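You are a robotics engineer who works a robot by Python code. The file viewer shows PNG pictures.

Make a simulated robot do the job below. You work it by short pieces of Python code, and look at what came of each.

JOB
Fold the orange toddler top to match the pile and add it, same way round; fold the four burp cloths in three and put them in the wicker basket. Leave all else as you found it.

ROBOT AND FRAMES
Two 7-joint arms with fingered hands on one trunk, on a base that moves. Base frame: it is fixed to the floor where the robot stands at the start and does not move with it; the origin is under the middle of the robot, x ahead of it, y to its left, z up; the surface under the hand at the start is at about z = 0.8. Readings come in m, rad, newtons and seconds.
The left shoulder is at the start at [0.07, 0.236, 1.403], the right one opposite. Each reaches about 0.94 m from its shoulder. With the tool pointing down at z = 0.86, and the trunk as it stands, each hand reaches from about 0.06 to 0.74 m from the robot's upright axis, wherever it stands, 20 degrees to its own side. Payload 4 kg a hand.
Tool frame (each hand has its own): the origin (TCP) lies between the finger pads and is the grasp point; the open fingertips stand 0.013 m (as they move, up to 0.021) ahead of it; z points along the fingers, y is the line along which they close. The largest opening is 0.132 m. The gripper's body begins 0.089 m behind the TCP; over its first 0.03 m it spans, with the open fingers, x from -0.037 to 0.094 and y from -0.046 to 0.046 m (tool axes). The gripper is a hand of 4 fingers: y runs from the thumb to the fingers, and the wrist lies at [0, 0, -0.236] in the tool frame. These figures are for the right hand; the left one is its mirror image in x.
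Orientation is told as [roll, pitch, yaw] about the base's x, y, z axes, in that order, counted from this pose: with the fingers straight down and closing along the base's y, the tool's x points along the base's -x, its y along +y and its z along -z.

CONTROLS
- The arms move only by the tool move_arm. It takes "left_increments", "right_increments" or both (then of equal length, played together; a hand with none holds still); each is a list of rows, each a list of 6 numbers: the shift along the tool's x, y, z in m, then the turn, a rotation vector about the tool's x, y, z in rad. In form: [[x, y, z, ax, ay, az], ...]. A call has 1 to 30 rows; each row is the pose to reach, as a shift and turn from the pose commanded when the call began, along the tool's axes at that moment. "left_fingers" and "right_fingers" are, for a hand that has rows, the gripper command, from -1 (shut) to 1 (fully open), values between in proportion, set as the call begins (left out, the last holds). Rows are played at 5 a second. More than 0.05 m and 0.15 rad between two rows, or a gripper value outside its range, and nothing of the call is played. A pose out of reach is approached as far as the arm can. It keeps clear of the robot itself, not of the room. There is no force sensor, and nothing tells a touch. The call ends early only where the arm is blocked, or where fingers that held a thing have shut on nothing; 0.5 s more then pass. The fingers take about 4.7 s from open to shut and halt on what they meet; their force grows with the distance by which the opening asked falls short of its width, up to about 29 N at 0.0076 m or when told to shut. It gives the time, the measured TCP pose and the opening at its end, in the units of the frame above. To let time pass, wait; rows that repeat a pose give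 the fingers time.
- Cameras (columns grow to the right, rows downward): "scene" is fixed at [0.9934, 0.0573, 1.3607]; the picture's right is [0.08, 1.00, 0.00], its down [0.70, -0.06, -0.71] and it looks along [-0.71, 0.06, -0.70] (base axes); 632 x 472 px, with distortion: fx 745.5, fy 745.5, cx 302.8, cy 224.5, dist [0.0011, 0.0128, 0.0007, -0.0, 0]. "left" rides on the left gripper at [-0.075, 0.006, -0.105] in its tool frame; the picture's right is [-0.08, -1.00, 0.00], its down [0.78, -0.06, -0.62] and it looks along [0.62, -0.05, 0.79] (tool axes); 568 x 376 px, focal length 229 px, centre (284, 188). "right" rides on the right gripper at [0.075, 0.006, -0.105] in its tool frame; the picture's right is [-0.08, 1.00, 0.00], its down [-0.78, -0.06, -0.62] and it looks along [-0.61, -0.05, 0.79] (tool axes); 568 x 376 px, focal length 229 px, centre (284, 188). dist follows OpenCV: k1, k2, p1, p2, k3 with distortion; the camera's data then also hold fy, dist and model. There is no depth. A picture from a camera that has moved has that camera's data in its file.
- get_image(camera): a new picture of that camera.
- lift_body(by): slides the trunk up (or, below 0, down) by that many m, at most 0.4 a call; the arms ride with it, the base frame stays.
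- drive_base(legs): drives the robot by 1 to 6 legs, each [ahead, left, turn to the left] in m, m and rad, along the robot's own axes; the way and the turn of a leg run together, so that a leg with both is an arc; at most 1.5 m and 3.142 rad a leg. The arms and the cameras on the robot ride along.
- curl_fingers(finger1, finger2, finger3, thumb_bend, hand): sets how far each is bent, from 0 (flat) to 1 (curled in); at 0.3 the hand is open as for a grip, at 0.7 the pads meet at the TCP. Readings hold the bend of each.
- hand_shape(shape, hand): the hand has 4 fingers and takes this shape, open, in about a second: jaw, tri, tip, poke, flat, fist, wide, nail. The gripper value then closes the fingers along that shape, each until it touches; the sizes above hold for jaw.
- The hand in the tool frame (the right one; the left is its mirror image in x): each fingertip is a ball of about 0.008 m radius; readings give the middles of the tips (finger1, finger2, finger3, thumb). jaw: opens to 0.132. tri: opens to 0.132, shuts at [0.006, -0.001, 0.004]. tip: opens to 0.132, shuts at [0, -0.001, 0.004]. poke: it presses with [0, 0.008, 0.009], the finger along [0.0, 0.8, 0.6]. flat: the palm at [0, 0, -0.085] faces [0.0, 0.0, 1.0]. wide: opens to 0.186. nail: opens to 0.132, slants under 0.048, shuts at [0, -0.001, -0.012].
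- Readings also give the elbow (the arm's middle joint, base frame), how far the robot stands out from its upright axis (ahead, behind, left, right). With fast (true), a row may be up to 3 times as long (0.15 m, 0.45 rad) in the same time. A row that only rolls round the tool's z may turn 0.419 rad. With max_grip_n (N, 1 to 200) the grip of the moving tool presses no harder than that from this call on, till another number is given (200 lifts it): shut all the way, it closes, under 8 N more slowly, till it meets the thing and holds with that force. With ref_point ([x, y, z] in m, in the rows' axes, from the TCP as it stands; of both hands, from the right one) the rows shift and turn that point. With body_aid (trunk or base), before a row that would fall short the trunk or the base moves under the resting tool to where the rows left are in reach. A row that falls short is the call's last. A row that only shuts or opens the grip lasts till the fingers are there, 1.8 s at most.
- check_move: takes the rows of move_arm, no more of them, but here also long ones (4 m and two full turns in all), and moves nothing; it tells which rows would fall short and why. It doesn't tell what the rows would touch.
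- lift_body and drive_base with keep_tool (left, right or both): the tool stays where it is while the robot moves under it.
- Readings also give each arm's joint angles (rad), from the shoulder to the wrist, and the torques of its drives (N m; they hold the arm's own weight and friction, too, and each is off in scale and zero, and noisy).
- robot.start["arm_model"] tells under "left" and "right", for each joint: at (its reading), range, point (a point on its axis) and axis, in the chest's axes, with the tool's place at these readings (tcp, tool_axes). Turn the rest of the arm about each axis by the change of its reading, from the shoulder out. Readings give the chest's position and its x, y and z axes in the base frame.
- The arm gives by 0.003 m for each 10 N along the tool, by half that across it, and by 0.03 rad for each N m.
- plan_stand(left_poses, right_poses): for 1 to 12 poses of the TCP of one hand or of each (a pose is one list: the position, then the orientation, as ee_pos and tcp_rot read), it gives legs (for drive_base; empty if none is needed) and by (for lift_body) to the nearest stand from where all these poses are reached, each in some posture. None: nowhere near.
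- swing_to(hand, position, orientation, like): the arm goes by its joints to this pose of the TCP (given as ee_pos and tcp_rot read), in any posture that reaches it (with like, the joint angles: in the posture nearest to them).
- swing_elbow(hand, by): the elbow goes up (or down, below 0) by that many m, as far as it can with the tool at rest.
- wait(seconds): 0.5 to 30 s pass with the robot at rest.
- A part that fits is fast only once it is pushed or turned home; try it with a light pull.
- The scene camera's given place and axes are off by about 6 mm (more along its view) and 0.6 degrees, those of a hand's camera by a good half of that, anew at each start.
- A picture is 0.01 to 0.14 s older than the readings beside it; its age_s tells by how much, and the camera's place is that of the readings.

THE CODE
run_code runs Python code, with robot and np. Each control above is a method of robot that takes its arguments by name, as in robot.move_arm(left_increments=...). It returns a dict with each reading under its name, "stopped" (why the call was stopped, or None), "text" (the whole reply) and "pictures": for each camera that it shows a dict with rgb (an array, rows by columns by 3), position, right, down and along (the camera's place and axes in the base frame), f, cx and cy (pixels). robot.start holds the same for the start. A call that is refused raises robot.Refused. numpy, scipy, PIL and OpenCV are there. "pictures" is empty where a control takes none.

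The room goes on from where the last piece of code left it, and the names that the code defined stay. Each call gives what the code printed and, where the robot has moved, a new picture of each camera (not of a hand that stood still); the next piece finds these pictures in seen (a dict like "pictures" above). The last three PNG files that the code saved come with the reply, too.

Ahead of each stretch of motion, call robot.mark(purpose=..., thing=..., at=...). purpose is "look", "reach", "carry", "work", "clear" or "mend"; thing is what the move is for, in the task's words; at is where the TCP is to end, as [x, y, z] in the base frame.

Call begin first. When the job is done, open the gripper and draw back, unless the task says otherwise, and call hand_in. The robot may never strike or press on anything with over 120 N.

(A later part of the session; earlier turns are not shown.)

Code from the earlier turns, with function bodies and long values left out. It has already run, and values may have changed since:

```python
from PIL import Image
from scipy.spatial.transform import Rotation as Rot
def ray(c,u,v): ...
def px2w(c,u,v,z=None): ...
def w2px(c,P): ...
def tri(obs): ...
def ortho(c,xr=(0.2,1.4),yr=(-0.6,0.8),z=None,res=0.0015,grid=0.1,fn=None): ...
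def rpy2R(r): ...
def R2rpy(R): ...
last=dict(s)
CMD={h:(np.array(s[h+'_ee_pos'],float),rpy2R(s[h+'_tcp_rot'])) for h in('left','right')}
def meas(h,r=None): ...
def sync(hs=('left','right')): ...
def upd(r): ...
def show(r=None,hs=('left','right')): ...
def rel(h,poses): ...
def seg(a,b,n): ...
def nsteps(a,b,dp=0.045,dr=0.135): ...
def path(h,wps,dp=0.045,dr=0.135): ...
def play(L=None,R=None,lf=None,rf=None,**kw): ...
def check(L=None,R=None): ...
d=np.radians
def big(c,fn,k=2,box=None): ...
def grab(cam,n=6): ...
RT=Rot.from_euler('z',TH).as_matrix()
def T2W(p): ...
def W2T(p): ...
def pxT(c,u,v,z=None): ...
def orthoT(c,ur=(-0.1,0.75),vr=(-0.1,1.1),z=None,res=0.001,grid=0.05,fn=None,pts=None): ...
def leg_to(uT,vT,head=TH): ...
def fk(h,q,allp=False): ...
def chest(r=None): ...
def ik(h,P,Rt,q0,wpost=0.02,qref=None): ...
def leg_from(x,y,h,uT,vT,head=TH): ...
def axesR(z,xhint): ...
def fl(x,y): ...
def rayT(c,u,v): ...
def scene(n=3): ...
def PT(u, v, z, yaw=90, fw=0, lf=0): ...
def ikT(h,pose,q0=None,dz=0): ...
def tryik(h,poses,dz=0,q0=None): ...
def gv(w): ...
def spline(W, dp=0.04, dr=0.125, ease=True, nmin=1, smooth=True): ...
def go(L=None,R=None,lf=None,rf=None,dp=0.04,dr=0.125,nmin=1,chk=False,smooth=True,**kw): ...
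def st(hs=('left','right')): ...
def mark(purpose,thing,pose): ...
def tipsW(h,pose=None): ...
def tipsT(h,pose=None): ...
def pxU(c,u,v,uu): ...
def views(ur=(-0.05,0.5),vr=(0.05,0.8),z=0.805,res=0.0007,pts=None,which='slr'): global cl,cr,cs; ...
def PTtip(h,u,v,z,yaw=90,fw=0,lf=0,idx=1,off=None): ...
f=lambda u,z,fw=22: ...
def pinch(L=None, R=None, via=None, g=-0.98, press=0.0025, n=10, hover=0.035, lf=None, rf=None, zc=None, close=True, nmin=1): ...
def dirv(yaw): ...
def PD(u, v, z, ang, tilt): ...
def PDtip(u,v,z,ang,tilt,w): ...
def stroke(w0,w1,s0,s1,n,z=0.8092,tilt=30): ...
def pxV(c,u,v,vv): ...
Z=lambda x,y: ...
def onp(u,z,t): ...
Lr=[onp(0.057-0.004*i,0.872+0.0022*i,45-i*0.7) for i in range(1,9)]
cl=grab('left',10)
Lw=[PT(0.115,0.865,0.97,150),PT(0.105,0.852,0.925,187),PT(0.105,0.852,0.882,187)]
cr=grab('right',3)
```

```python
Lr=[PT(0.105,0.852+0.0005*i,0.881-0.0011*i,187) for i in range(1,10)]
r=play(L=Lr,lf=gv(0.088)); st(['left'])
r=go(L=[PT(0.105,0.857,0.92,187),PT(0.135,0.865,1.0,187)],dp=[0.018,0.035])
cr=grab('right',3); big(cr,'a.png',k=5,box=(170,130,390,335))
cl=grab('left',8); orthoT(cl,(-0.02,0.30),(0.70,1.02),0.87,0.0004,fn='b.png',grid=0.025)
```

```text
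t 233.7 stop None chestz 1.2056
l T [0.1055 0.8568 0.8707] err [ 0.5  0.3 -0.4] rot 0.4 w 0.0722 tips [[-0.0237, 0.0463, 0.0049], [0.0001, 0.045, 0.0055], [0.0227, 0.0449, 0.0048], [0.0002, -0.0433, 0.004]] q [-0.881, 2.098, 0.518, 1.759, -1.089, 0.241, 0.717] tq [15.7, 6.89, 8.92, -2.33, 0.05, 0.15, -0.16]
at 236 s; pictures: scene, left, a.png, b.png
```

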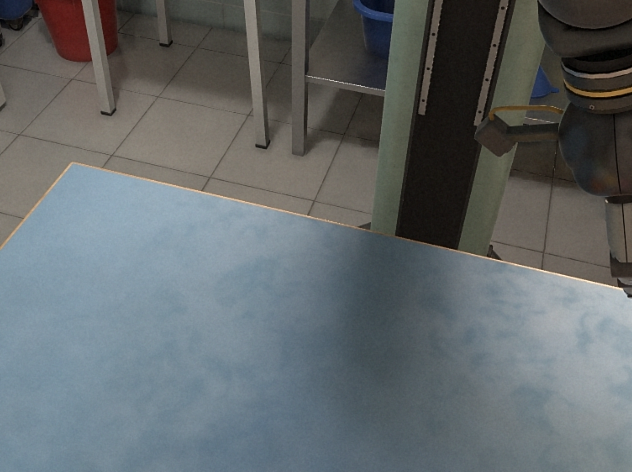

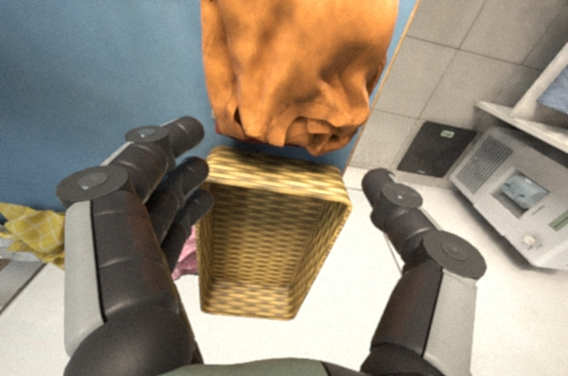

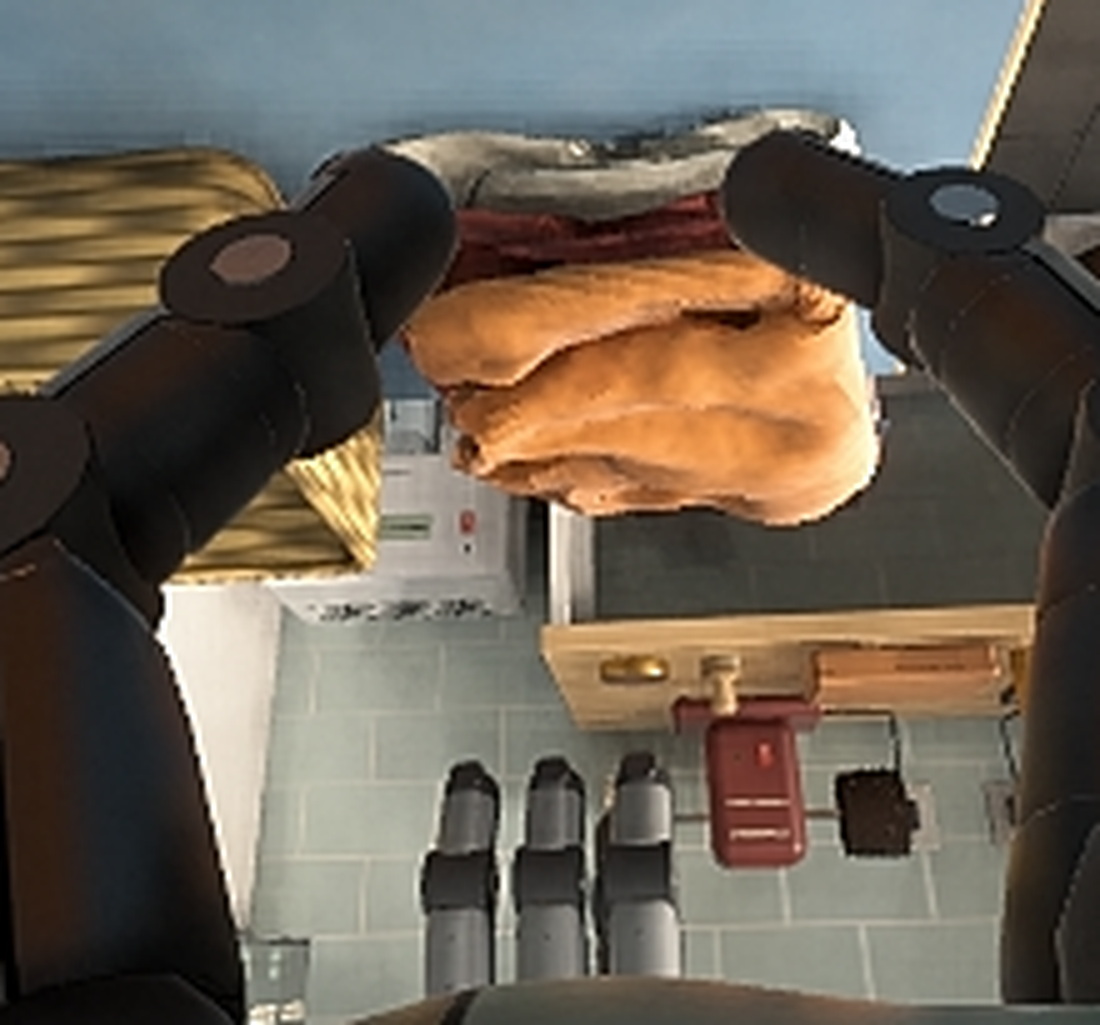

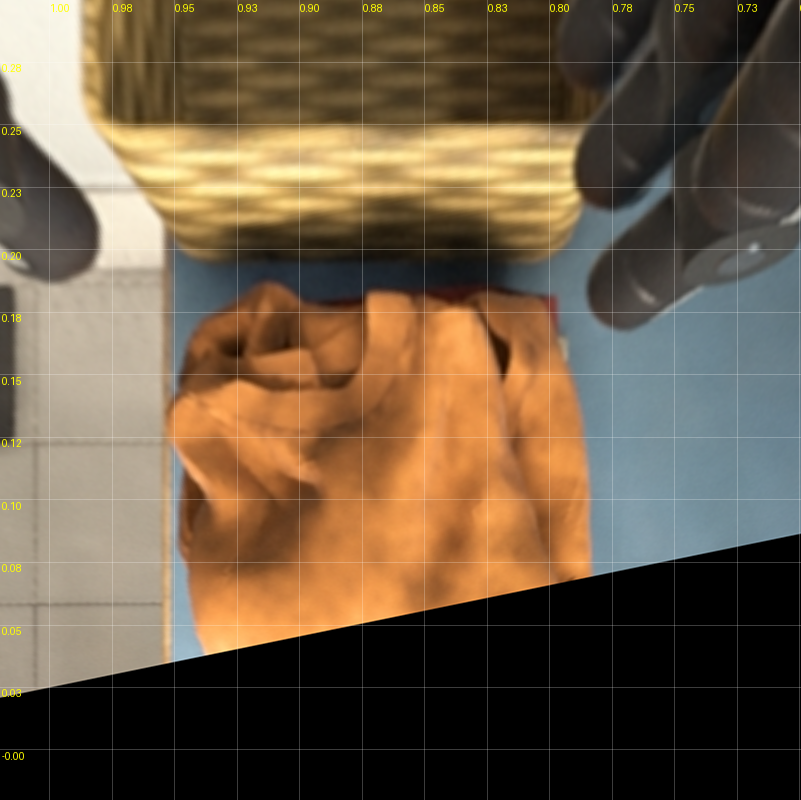

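```python
cl=grab('left',12); 
Image.fromarray(cl['rgb'][::-1,::-1]).crop((568-410,376-175,568-185,376)).resize((1237,962),Image.LANCZOS).save('a.png')
```

```text
at 236 s; pictures: a.png
```

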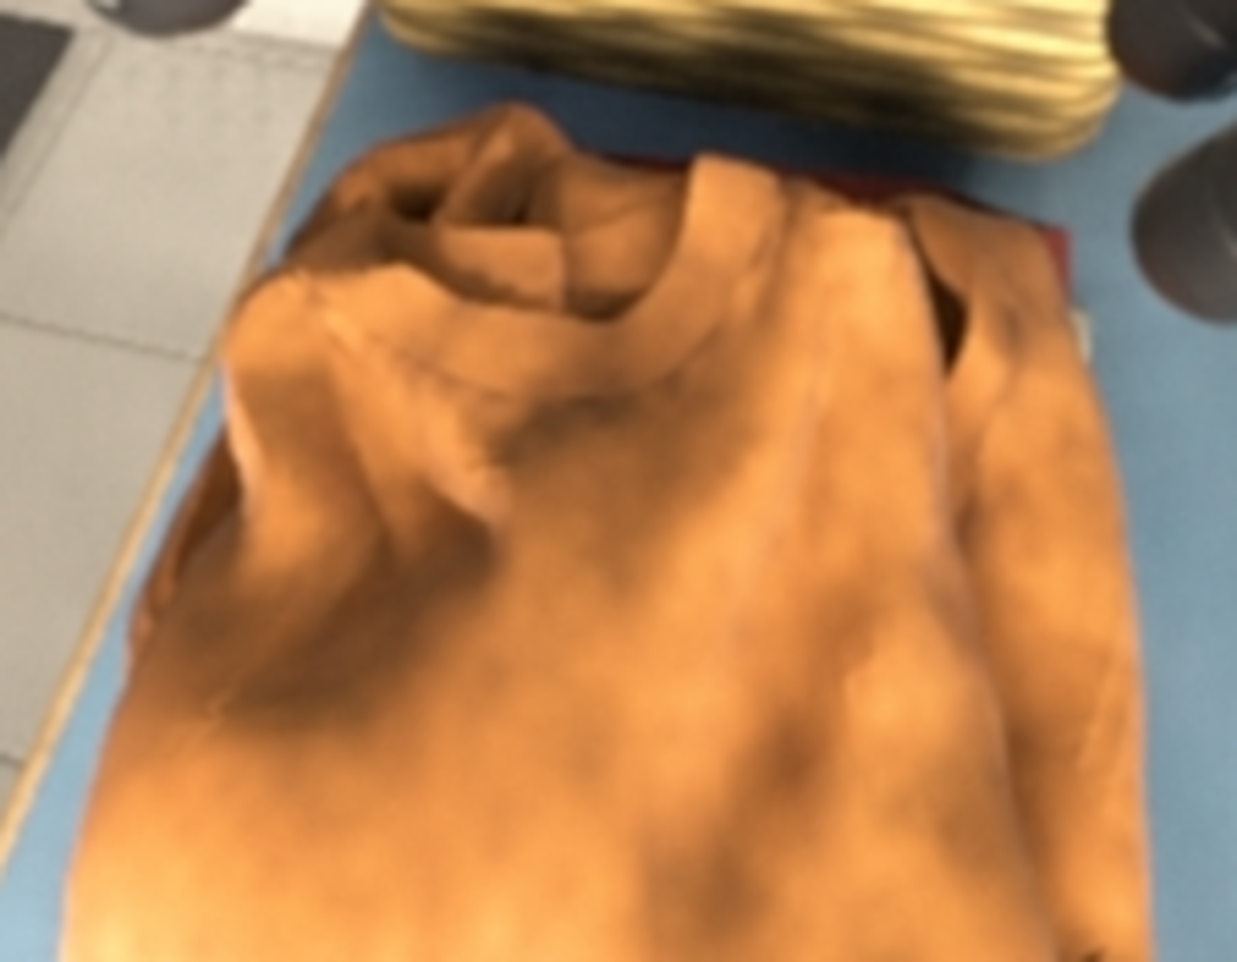

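```python
Lw=[PDtip(0.105,0.905,0.96,30,10,0.04),PDtip(0.112,0.912,0.915,0,20,0.04),PDtip(0.116,0.913,0.880,0,20,0.04),PDtip(0.148,0.888,0.878,0,20,0.04),PDtip(0.148,0.888,0.92,0,20,0.04),PT(0.125,0.885,1.02,90)]
go(L=Lw,chk=True)
mark('work',"the folded orange top: straighten its collar",Lw[3])
r=go(L=Lw,lf=gv(0.04),dp=[0.04,0.03,0.015,0.01,0.016,0.04],dr=0.14,smooth=True); st(['left'])
cr=grab('right',3); big(cr,'a.png',k=5,box=(170,130,390,335))
cl=grab('left',8); orthoT(cl,(-0.02,0.30),(0.70,1.02),0.875,0.0004,fn='b.png',grid=0.025)
```

```text
21 rows every row is in reach
t 241.2 stop None chestz 1.2061
l T [0.1251 0.8855 1.0194] err [ 0.1  0.5 -0.6] rot 0.3 w 0.0393 tips [[-0.0225, 0.028, 0.0049], [-0.0001, 0.0276, 0.0046], [0.0226, 0.0286, 0.0052], [0.0002, -0.0304, 0.0045]] q [-0.469, 2.379, 0.152, 1.67, -1.014, 0.651, -1.014] tq [16.09, 9.55, 7.44, -6.52, -0.13, 0.17, -0.26]
at 241 s; pictures: scene, left, a.png, b.png
```

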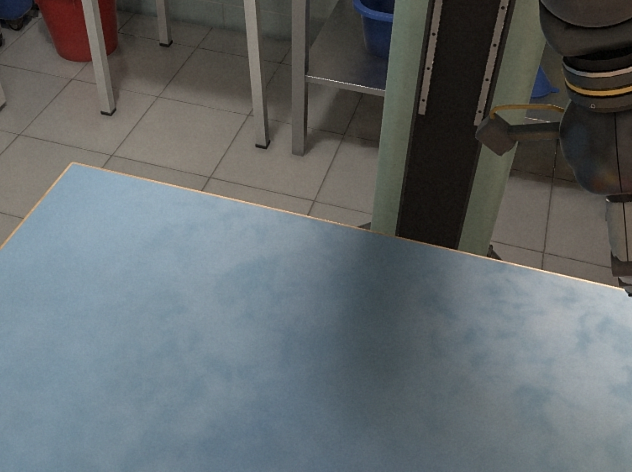

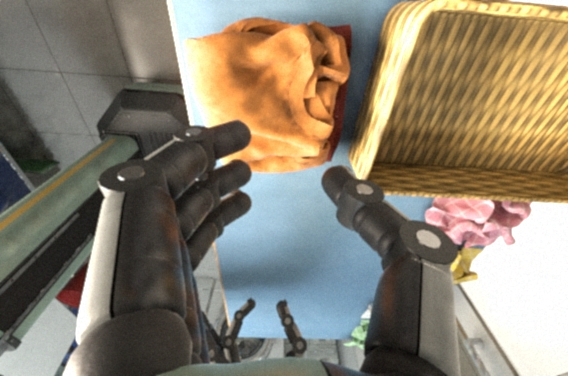

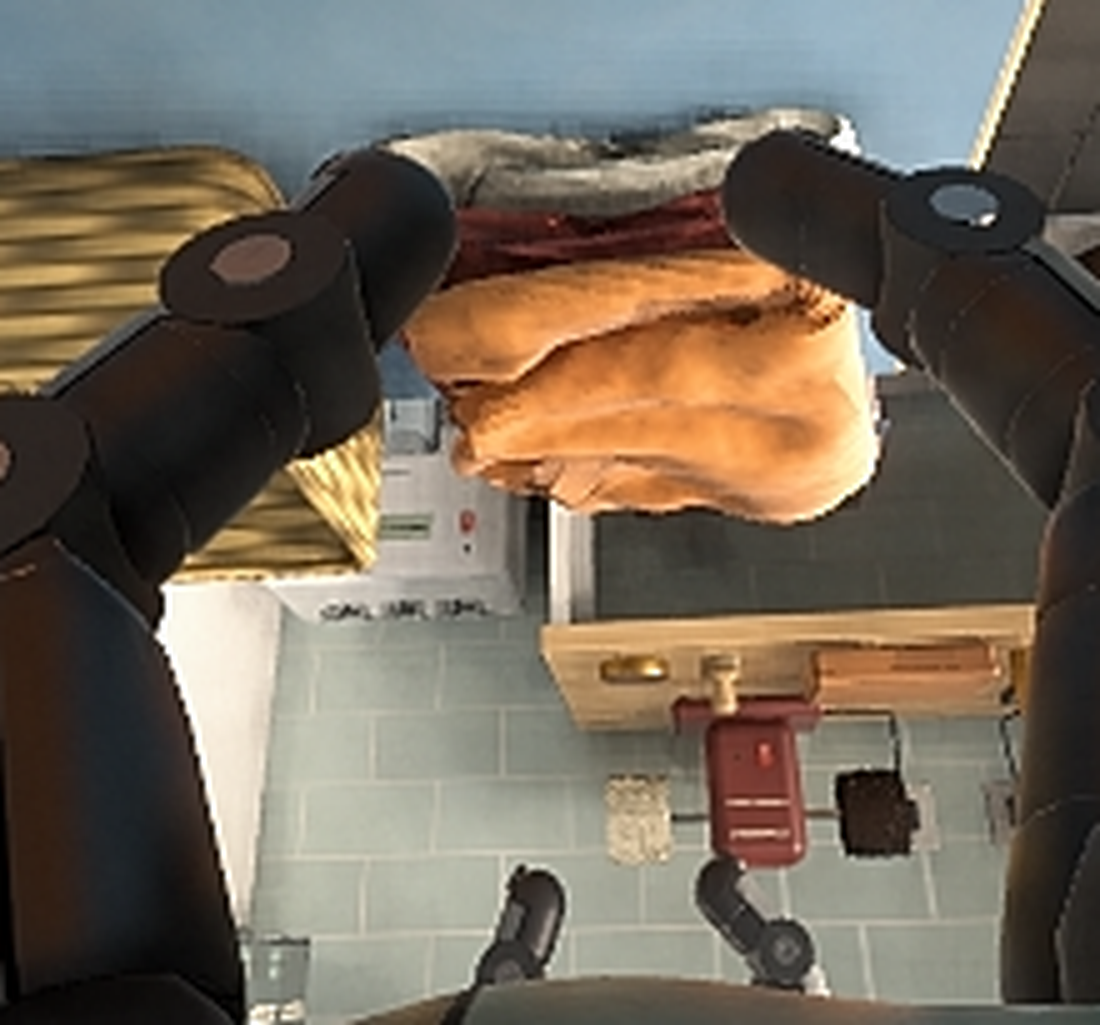

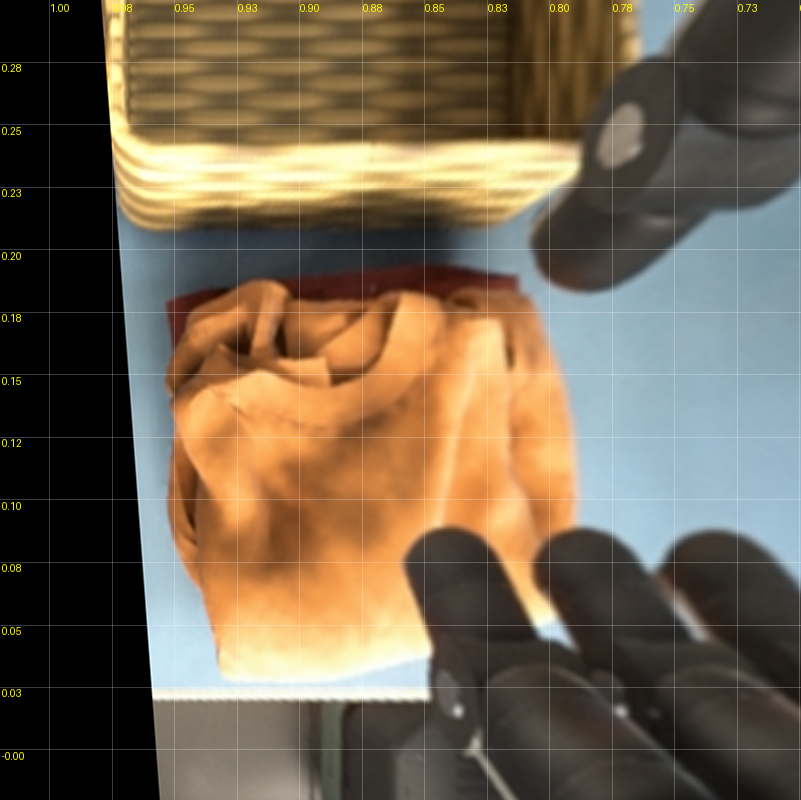

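```python
YEL='the yellow burp cloth'
mark('reach',YEL,PT(0.44,0.41,0.8125))
r=go(R=[PT(0.16,0.37,0.98,90)],rf=gv(0.024))
tp=PT(0.16,0.60,0.99,90); q=ikT('left',tp,[2.1,0.55,-2.05,1.85,-1.25,0.4,-0.3])[0]; print(np.round(q,2))
r=upd(robot.swing_to(hand='left',position=list(map(float,tp[0])),orientation=list(map(float,R2rpy(tp[1]))),like=list(map(float,q)))); CMD['left']=tp
upd(robot.hand_shape(shape='tip',hand='left'))
lg=leg_to(-0.19,0.42); r=upd(robot.drive_base(legs=[lg])); sync(); print(r['stopped'],W2T([*last['robot x, y, heading'][:2],0]),last['robot x, y, heading'][2]); st()
views(ur=(0.25,0.68),vr=(0.15,0.82),z=0.804,res=0.0006,which='lr')
```

```text
[ 2.14  0.57 -2.11  1.74 -1.28  0.43 -0.46]
None [-0.18970273  0.41981201  0.        ] -0.402
t 252.2 stop None chestz 1.2055
l T [0.3533 0.6197 0.9894] err [0. 0. 0.] rot 0.0 w 0.1315 tips [[-0.0232, 0.103, -0.0125], [0.0001, 0.0741, 0.0045], [0.0226, 0.1034, -0.0119], [0.0001, -0.0757, 0.0045]] q [2.143, 0.571, -2.101, 1.759, -1.288, 0.426, -0.449] tq [22.02, -3.25, 9.87, -3.47, -0.15, 0.03, -0.18]
r T [0.3523 0.3897 0.9799] err [0. 0. 0.] rot 0.0 w 0.0246 tips [[0.0233, 0.1021, -0.0111], [0.0001, 0.02, 0.0049], [-0.0234, 0.103, -0.0134], [-0.0007, -0.0212, 0.0029]] q [2.075, 0.175, -2.021, 1.587, -1.204, 0.487, -0.188] tq [19.98, 2.85, 7.97, -3.16, -0.08, -0.07, 0.09]
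at 252 s; pictures: scene, right, left, l.png, r.png
```

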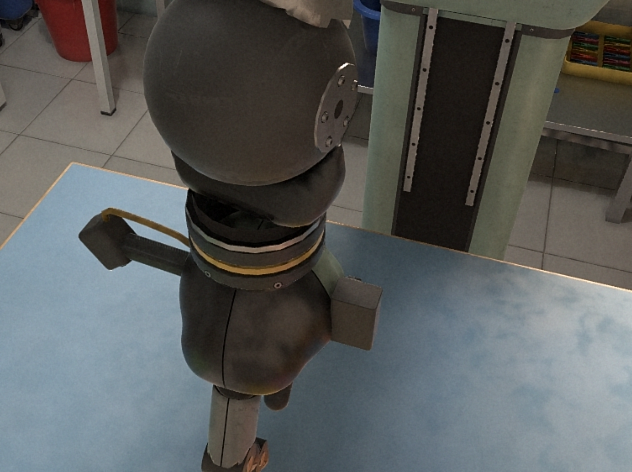

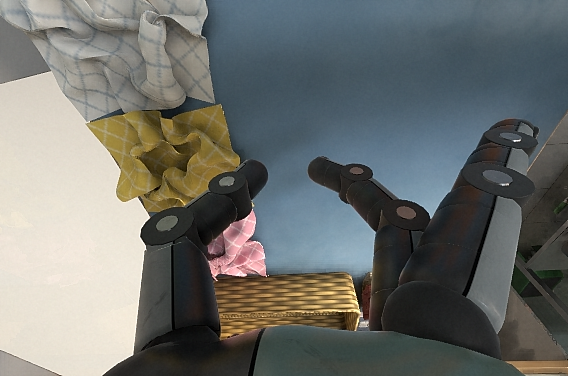

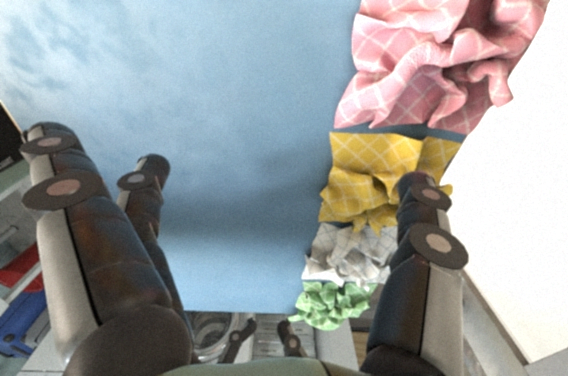

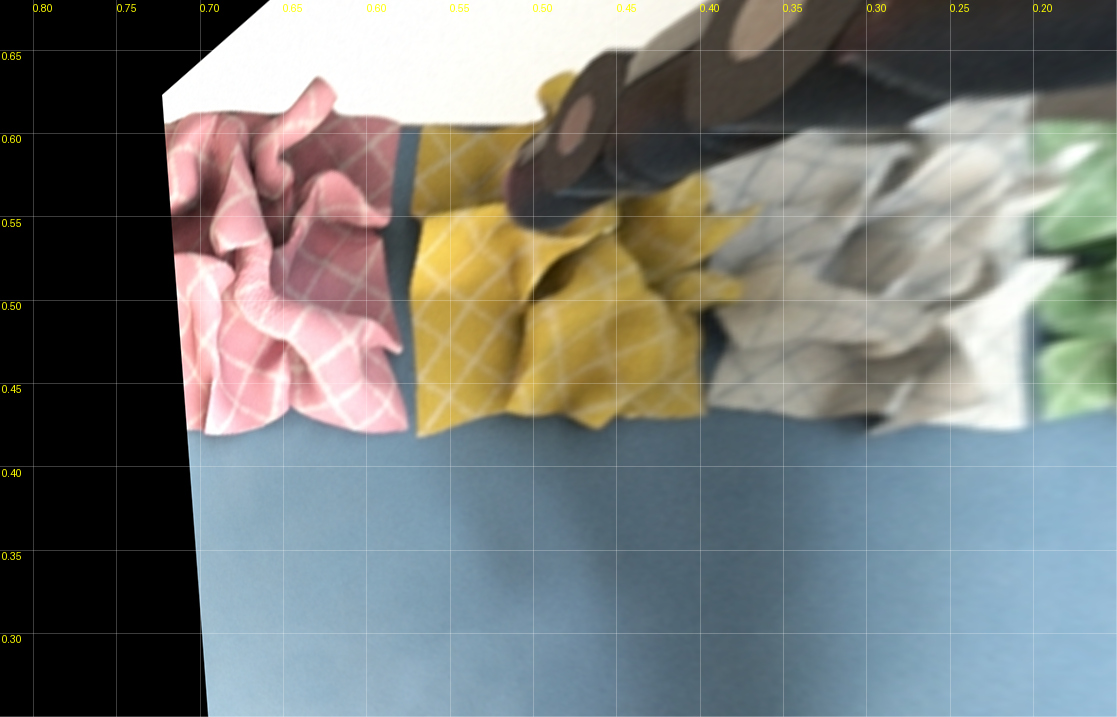

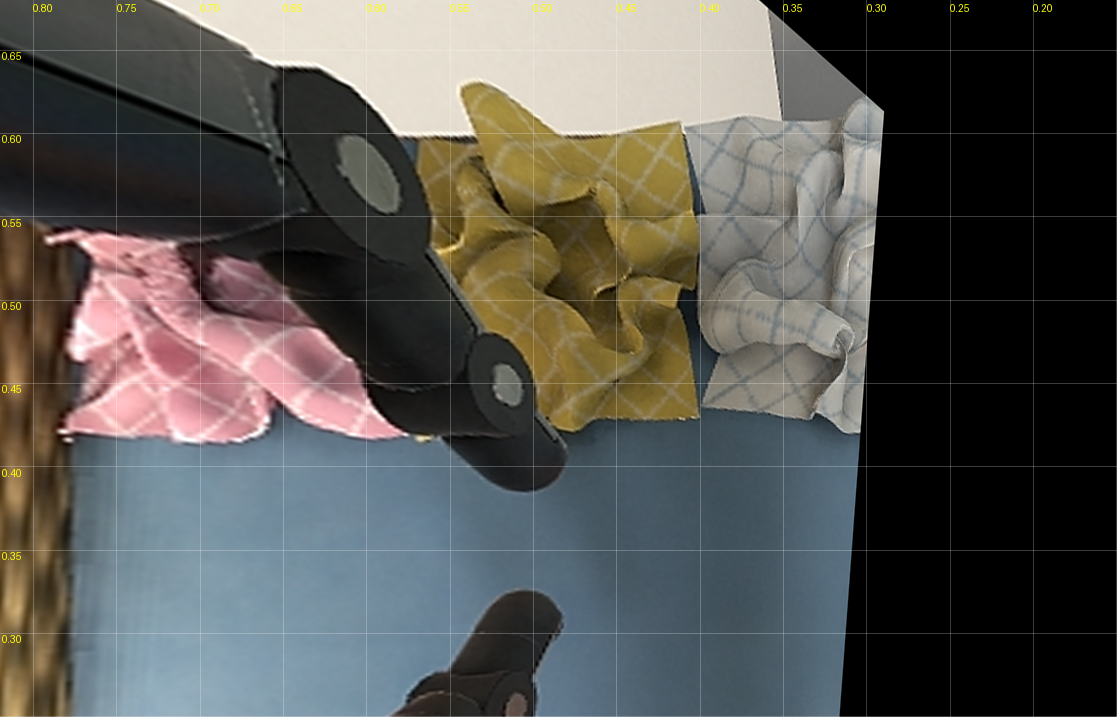

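```python
gl=(0.439,0.556); gr=(0.448,0.414)
mark('reach',YEL,PT(*gr,0.8125))
Lw=[PT(0.40,0.58,0.92,90,0,-2),PT(*gl,0.845,90,0,-4)]; Rw=[PT(0.41,0.405,0.92,90,0,2),PT(*gr,0.845,90,0,4)]
go(L=Lw,R=Rw,chk=True)
r=go(L=Lw,R=Rw,lf=gv(0.022),rf=gv(0.022),nmin=18); st()
def closeup(pl,pr,z=0.804,half=0.08):
    global cl,cr
    pts=list(tipsT('left')[[1,3]])+list(tipsT('right')[[1,3]])
    cl=grab('left',4); cr=grab('right',2)
    A=orthoT(cl,(pl[0]-half,pl[0]+half),(pl[1]-half,pl[1]+half),z,0.0003,pts=pts,grid=0.02)
    B=orthoT(cr,(pr[0]-half,pr[0]+half),(pr[1]-half,pr[1]+half),z,0.0003,pts=pts,grid=0.02)
    I=Image.new('RGB',(A.width+B.width+10,max(A.height,B.height))); I.paste(A,(0,0)); I.paste(B,(A.width+10,0)); I.save('a.png')
closeup(gl,gr)
```

```text
6 rows every row is in reach
t 256.2 stop None chestz 1.2056
l T [0.4383 0.5565 0.8455] err [-0.7  0.5  0.5] rot 0.2 w 0.0231 tips [[-0.0234, 0.102, -0.0127], [-0.0003, 0.0193, 0.005], [0.0229, 0.1014, -0.0117], [-0.0001, -0.0212, 0.003]] q [1.785, 0.321, -2.145, 1.302, -1.065, 0.361, -0.553] tq [25.83, -1.23, 8.86, -2.56, 0.18, -0.01, -0.19]
r T [0.4477 0.4147 0.8458] err [-0.3  0.7  0.8] rot 0.2 w 0.0209 tips [[0.0227, 0.1011, -0.0112], [-0.0001, 0.0181, 0.0051], [-0.0234, 0.1024, -0.0115], [0.0, -0.0204, 0.0034]] q [1.761, -0.028, -2.196, 1.044, -1.023, 0.497, -0.417] tq [23.11, 2.03, 5.9, -3.15, 0.04, -0.08, 0.13]
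at 256 s; pictures: scene, right, left, a.png
```

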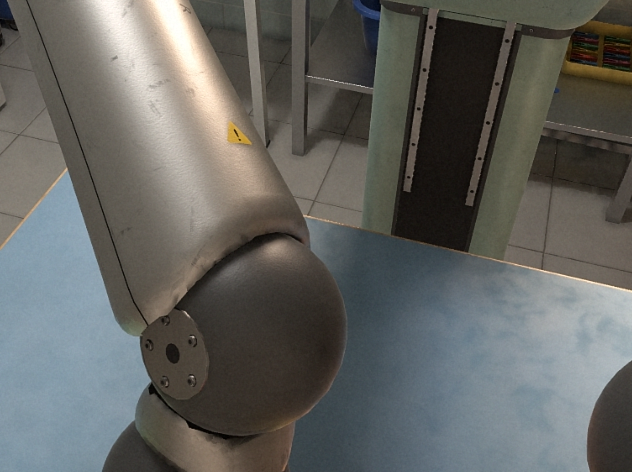

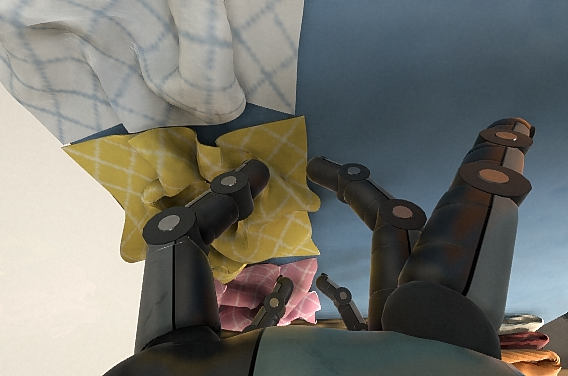

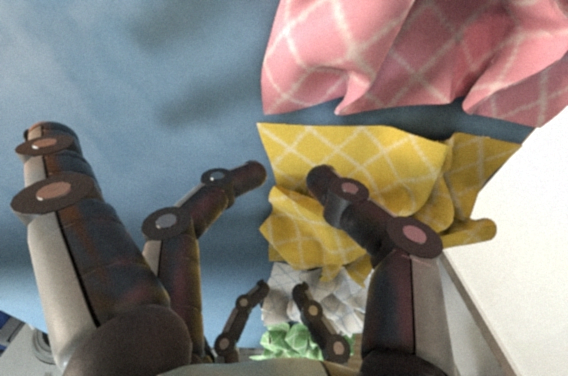

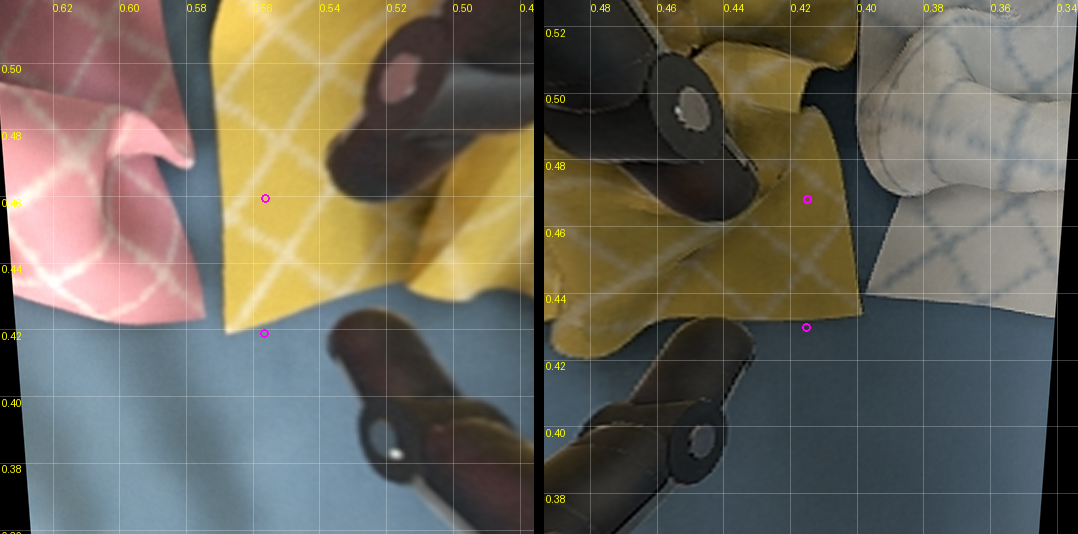

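```python
pl=PT(0.441,0.556,0.8125,90,0,-4); pr=PT(0.450,0.415,0.8125,90,0,4)
r=go(L=[pl],R=[pr],dp=0.015)
r=play(L=[pl]*5,R=[pr]*5,lf=-1,rf=-1); st()
Lw=[PT(0.435,0.558,0.85,90,0,-4),PT(0.39,0.565,0.95,90,3,-3)]; Rw=[PT(0.443,0.408,0.85,90,0,4),PT(0.39,0.355,0.95,90,3,3)]
mark('work',YEL+": spread it",Rw[-1])
r=go(L=Lw,R=Rw,dp=[0.018,0.03]); st()
```

```text
t 260.7 stop None chestz 1.2052
l T [0.4405 0.5556 0.8146] err [-0.5 -0.4  2.1] rot 0.3 w 0.0 tips [[-0.0233, 0.0845, 0.0011], [-0.0009, 0.0068, 0.0048], [0.0235, 0.0856, 0.0014], [-0.0007, -0.0049, 0.0032]] q [1.74, 0.295, -2.189, 1.26, -1.002, 0.356, -0.55] tq [24.4, -1.42, 7.33, -2.33, -0.03, 0.11, -0.19]
r T [0.4499 0.4154 0.8143] err [-0.1  0.4  1.8] rot 0.3 w 0.0 tips [[0.0236, 0.0763, 0.0034], [-0.0006, 0.0078, 0.0076], [-0.0234, 0.0804, 0.0027], [0.0005, -0.0103, 0.0042]] q [1.7, -0.052, -2.22, 0.986, -0.99, 0.482, -0.429] tq [20.88, 0.97, 5.13, -2.55, 0.05, 0.11, 0.08]
t 263.0 stop None chestz 1.206
l T [0.3896 0.565  0.9505] err [-0.4  0.   0.5] rot 0.2 w 0.0 tips [[-0.0231, 0.0889, -0.0018], [-0.0009, 0.0068, 0.0048], [0.0229, 0.0893, -0.0013], [-0.0002, -0.0089, 0.0024]] q [2.009, 0.473, -2.058, 1.648, -1.189, 0.335, -0.401] tq [22.52, -2.02, 10.0, -2.68, 0.17, 0.03, -0.21]
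r T [0.3891 0.3552 0.9499] err [-0.9  0.2 -0.1] rot 0.4 w 0.0 tips [[0.0236, 0.0763, 0.0034], [-0.0006, 0.0078, 0.0076], [-0.0235, 0.0779, 0.0041], [0.0005, -0.0103, 0.0042]] q [2.014, 0.274, -2.07, 1.573, -1.121, 0.389, -0.278] tq [20.73, 1.61, 8.03, -2.76, 0.04, -0.06, 0.11]
at 263 s; pictures: scene, right, left
```

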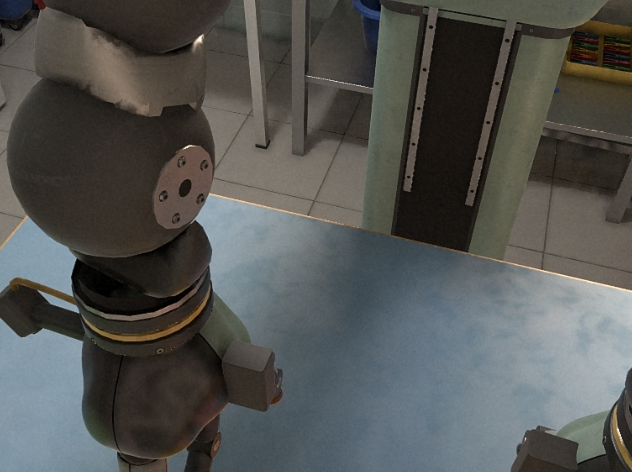

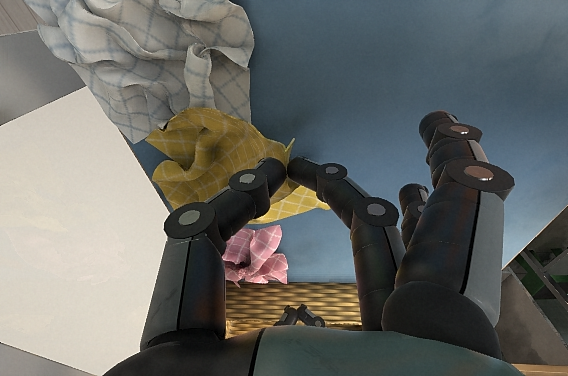

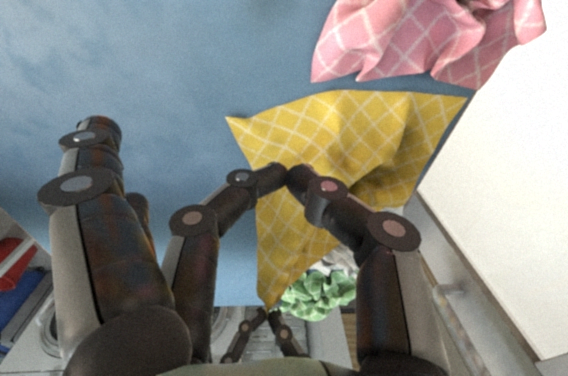

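```python
cl=grab('left',6); cr=grab('right',3)
a=pxT(cl,226,117,0.804); b=pxT(cl,470,97,0.804); print(a,b,np.linalg.norm(a-b))
print(tri([(cl,226,117),(cr,332,210)]), W2T(tri([(cl,226,117),(cr,332,210)])[0]))
orthoT(cl,(0.25,0.65),(0.25,0.70),0.804,0.0005,fn='a.png',grid=0.025)
big(cr,'b.png',k=5,box=(130,90,350,240))
```

```text
[0.33421081 0.53202926 0.804     ] [0.6031102 0.5714086 0.804    ] 0.2717675790514856
(array([0.81385492, 0.20380252, 0.80977088]), [array([0.2, 0. ]), array([0.2, 0. ])]) [0.33550223 0.53469321 0.80977088]
at 263 s; pictures: a.png, b.png
```

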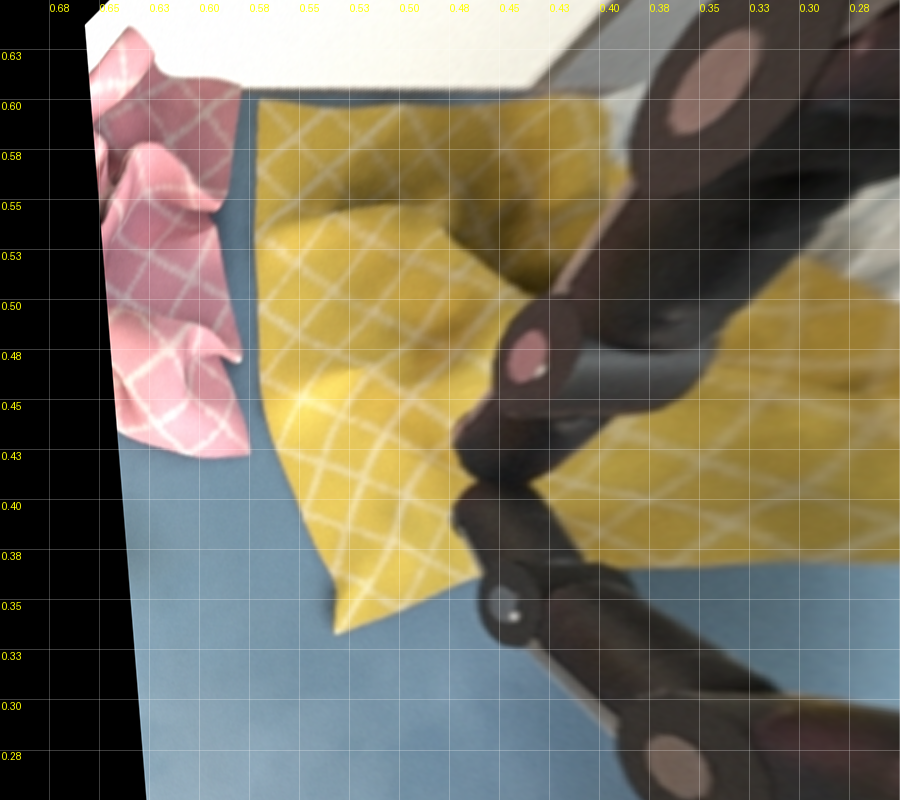

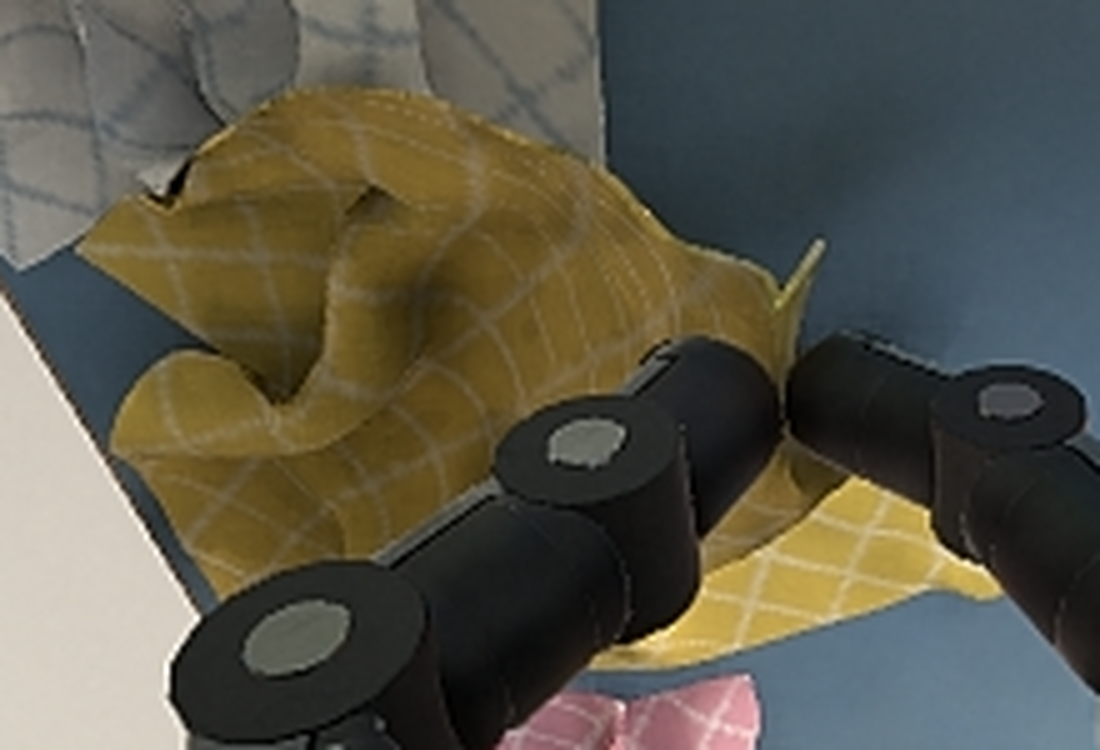

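```python
gl=(0.364,0.520)
mark('mend',YEL+": its left corner",PT(*gl,0.8125))
r=go(L=[PT(0.372,0.535,0.89,70,0,-3),PT(*gl,0.845,64,0,-3),PT(*gl,0.8122,64,0,-3)],lf=gv(0.032),dp=[0.03,0.025,0.015],nmin=9)
r=play(L=[CMD['left']]*7,lf=-1); st(['left'])
r=go(L=[PT(0.366,0.524,0.85,66,0,-3),PT(0.38,0.555,0.95,75,0,-3)],dp=[0.018,0.03]); st()
```

```text
t 269.6 stop None chestz 1.2049
l T [0.3633 0.519  0.8148] err [-0.7 -1.   2.6] rot 0.2 w 0.0 tips [[-0.0221, 0.0817, 0.0031], [0.0, 0.0044, 0.0057], [0.0227, 0.0823, 0.0018], [0.0, -0.0045, 0.0046]] q [1.794, 0.33, -2.169, 1.595, -0.988, 0.211, -0.75] tq [20.95, -1.5, 7.48, -1.71, 0.13, -0.12, -0.22]
t 271.6 stop None chestz 1.2051
l T [0.3789 0.5545 0.951 ] err [-1.1 -0.5  1. ] rot 0.4 w 0.0 tips [[-0.0232, 0.0866, -0.0008], [-0.0005, 0.0071, 0.0061], [0.022, 0.0847, 0.0], [-0.0004, -0.0071, 0.0034]] q [2.04, 0.424, -2.107, 1.637, -1.162, 0.415, -0.635] tq [23.14, -2.22, 9.43, -3.32, -0.01, 0.14, -0.2]
r T [0.3887 0.3547 0.9505] err [-1.3 -0.3  0.5] rot 0.5 w 0.0 tips [[0.0236, 0.0763, 0.0034], [-0.0006, 0.0078, 0.0076], [-0.0235, 0.0779, 0.0041], [0.0005, -0.0103, 0.0042]] q [2.016, 0.274, -2.07, 1.571, -1.122, 0.391, -0.279] tq [20.58, 0.63, 7.87, -3.19, 0.12, -0.05, 0.07]
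at 272 s; pictures: scene, left
```

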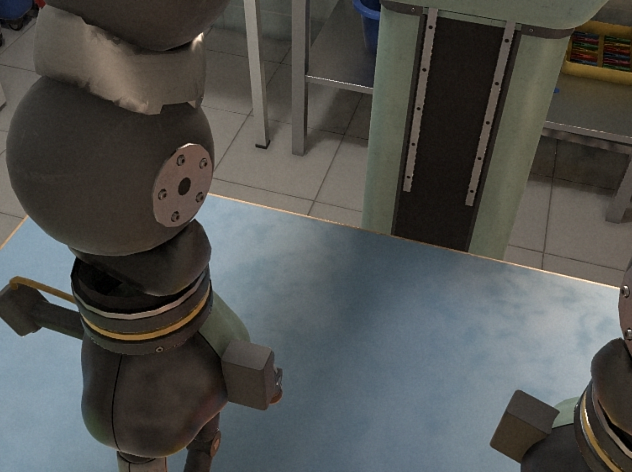

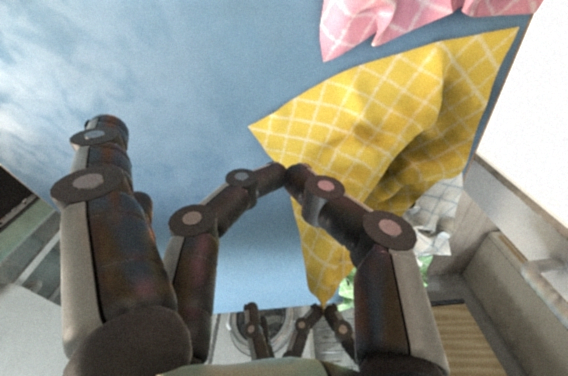

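```python
cl=grab('left',8); cr=grab('right',3)
orthoT(cl,(0.28,0.48),(0.42,0.62),0.804,0.0003,fn='a.png',grid=0.02,pts=[(0.335,0.535)])
big(cr,'b.png',k=6,box=(230,140,370,250))
print(last['left_bend'],last['right_bend'])
```

```text
[0.18, 0.7, 0.2, 0.7] [0.27, 0.7, 0.27, 0.7]
at 272 s; pictures: a.png, b.png
```

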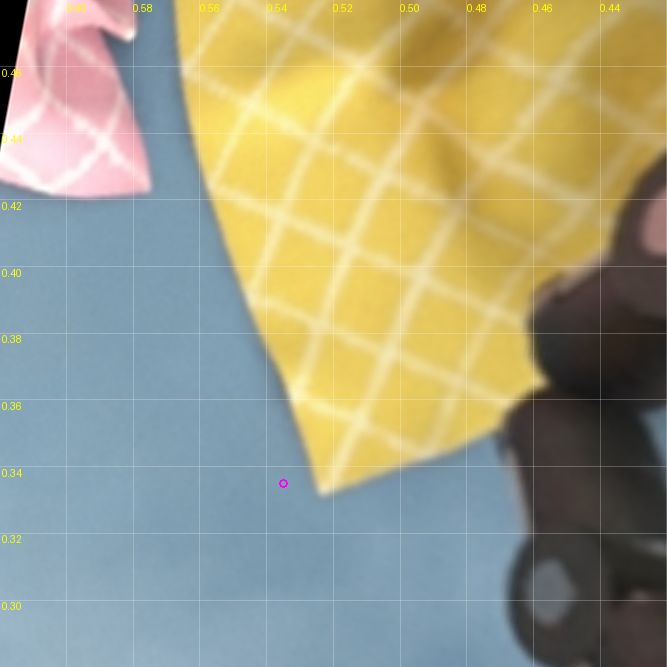

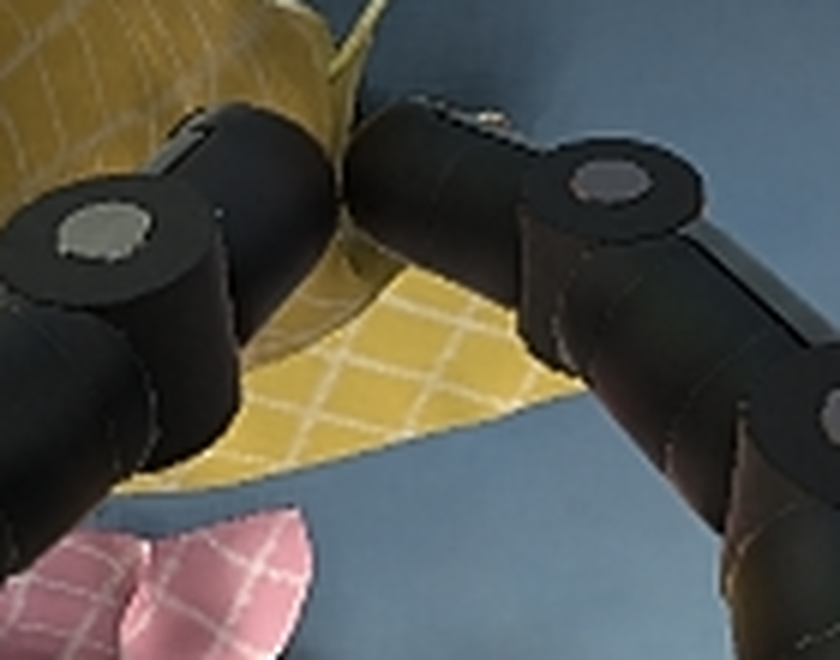

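```python
def PD2(u,v,z,ang,tilt,lf=0):
    p,R=PD(u,v,z,ang,tilt); return (p,RT@Rot.from_rotvec([d(lf),0,0]).as_matrix()@RT.T@R)
gl=(0.362,0.509)
mark('mend',YEL+": its left corner",PT(*gl,0.8125))
r=go(L=[PD2(0.368,0.525,0.89,-22,-2),PD2(*gl,0.845,-26,-3),PD2(*gl,0.8118,-26,-3)],lf=gv(0.036),dp=[0.03,0.025,0.015],nmin=9); st(['left'])
c1=grab('left',3); c1r=grab('right',2)
r=play(L=[CMD['left']]*5,lf=gv(0.012)); st(['left'])
c2=grab('left',3); c2r=grab('right',2)
def sheet(items,fn):
    ims=[Image.fromarray(c['rgb']).crop(b).resize((int((b[2]-b[0])*k),int((b[3]-b[1])*k)),Image.LANCZOS) for c,b,k in items]
    I=Image.new('RGB',(sum(i.width for i in ims),max(i.height for i in ims))); x=0
    for i in ims: I.paste(i,(x,0)); x+=i.width
    I.save(fn)
sheet([(c1,(200,100,380,250),3.3),(c2,(200,100,380,250),3.3)],'a.png')
```

```text
t 274.0 stop None chestz 1.2058
l T [0.3624 0.5082 0.8145] err [ 0.4 -0.8  2.7] rot 0.5 w 0.037 tips [[-0.0235, 0.1007, -0.0107], [-0.0006, 0.0264, 0.0045], [0.0234, 0.1033, -0.0122], [0.0, -0.0272, 0.003]] q [1.799, 0.216, -2.199, 1.511, -1.038, 0.283, -0.733] tq [22.1, -0.82, 7.53, -1.03, -0.01, 0.14, -0.15]
STOPPED stopped in row 3 (left hand): the held thing left the tool; the commanded pose is now the measured one
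time_s: 276.0
left_ee_pos: [0.8269, 0.1697, 0.8152]
left_tcp_rot: [0.049, -0.004, 0.719]
left_gripper_width: 0.0119
left_shape: tip
left_bend: [0.01, 0.67, 0.02, 0.66]
left_fingertips: [[-0.0227, 0.103, -0.0124], [0.0, 0.0141, 0.0049], [0.0234, 0.1018, -0.0123], [0.0001, -0.0168, 0.0039]]
left_joint angles: [1.799, 0.216, -2.197, 1.515, -1.04, 0.284, -0.731]
left_joint torques: [22.59, -0.37, 7.8, -1.8, 0.1, -0.12, -0.13]
left_elbow: [0.7729, 0.4051, 1.2669]
right_ee_pos: [0.7933, 0.0172, 0.9506]
right_tcp_rot: [-0.052, -0.059, 1.181]
right_gripper_width: 0.0
right_shape: tip
right_bend: [0.27
t 276.0 stop stopped in row 3 (left hand): the held thing left the tool; the commanded pose is now the measured one chestz 1.2057
l T [0.3607 0.5083 0.8152] err [0. 0. 0.] rot 0.0 w 0.0119 tips [[-0.0227, 0.103, -0.0124], [0.0, 0.0141, 0.0049], [0.0234, 0.1018, -0.0123], [0.0001, -0.0168, 0.0039]] q [1.799, 0.216, -2.197, 1.515, -1.04, 0.284, -0.731] tq [22.59, -0.37, 7.8, -1.8, 0.1, -0.12, -0.13]
at 276 s; pictures: scene, left, a.png
```

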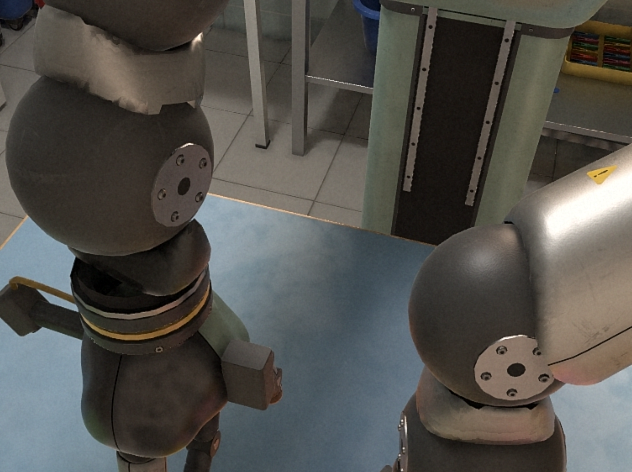

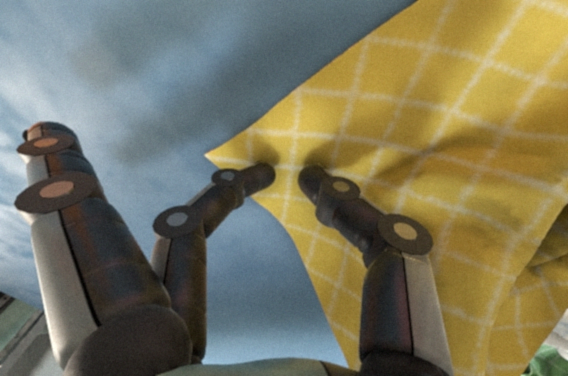

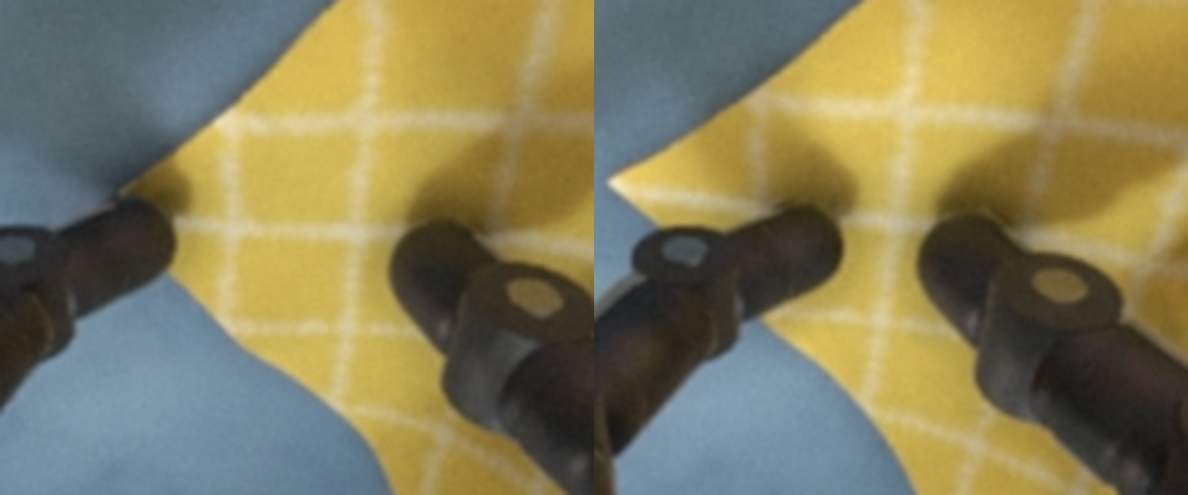

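```python
def roterr(h):
    return np.round(np.degrees(Rot.from_matrix(CMD[h][1].T@meas(h)[1]).as_rotvec()),2)
cc=pxT(c2,204,155,0.804); print('corner',cc)
ang=-26; dv=np.array([np.cos(d(ang)),np.sin(d(ang))])
gl=cc[:2]+dv*(0.004+0.033)
mark('mend',YEL+": its left corner",PT(*gl,0.8125))
p0=W2T(CMD['left'][0])
Lr=path('left',[PD2(p0[0],p0[1],0.828,ang,-2.5)],dp=0.007)+seg(PD2(p0[0],p0[1],0.828,ang,-2.5),PD2(*gl,0.825,ang,-1.5),5)
r=play(L=Lr[:2]); r=play(L=Lr[2:]+[Lr[-1]]*2,lf=gv(0.05)); print(roterr('left')); st(['left'])
r=go(L=[PD2(*gl,0.8105,ang,-1.5)],dp=0.008); print(roterr('left')); st(['left']); print(tipsT('left')[[1,3]])
c1=grab('left',3)
```

```text
corner [0.31915489 0.53264033 0.804     ]
[-0.1  -0.11 -0.01]
t 279.0 stop None chestz 1.2057
l T [0.3527 0.5178 0.8229] err [ 0.3  1.4 -2.1] rot 0.2 w 0.0493 tips [[-0.0227, 0.103, -0.0124], [-0.0001, 0.0335, 0.0043], [0.0234, 0.1018, -0.0123], [0.0011, -0.0346, 0.004]] q [1.824, 0.272, -2.185, 1.599, -1.038, 0.244, -0.712] tq [23.07, -1.19, 8.77, -2.01, -0.14, 0.11, -0.26]
[ 0.53 -0.11 -0.01]
t 280.0 stop None chestz 1.2061
l T [0.3537 0.5174 0.8137] err [1.3 1.  3.2] rot 0.5 w 0.0496 tips [[-0.0227, 0.103, -0.0124], [-0.0001, 0.0335, 0.0043], [0.0234, 0.1018, -0.0123], [-0.0006, -0.034, 0.003]] q [1.803, 0.271, -2.19, 1.587, -1.023, 0.225, -0.716] tq [17.51, -1.1, 5.56, -0.65, 0.12, 0.06, -0.29]
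[[0.32361176 0.53219411 0.8099703 ]
 [0.38451573 0.50305867 0.81012367]]
at 280 s; pictures: scene, left
```

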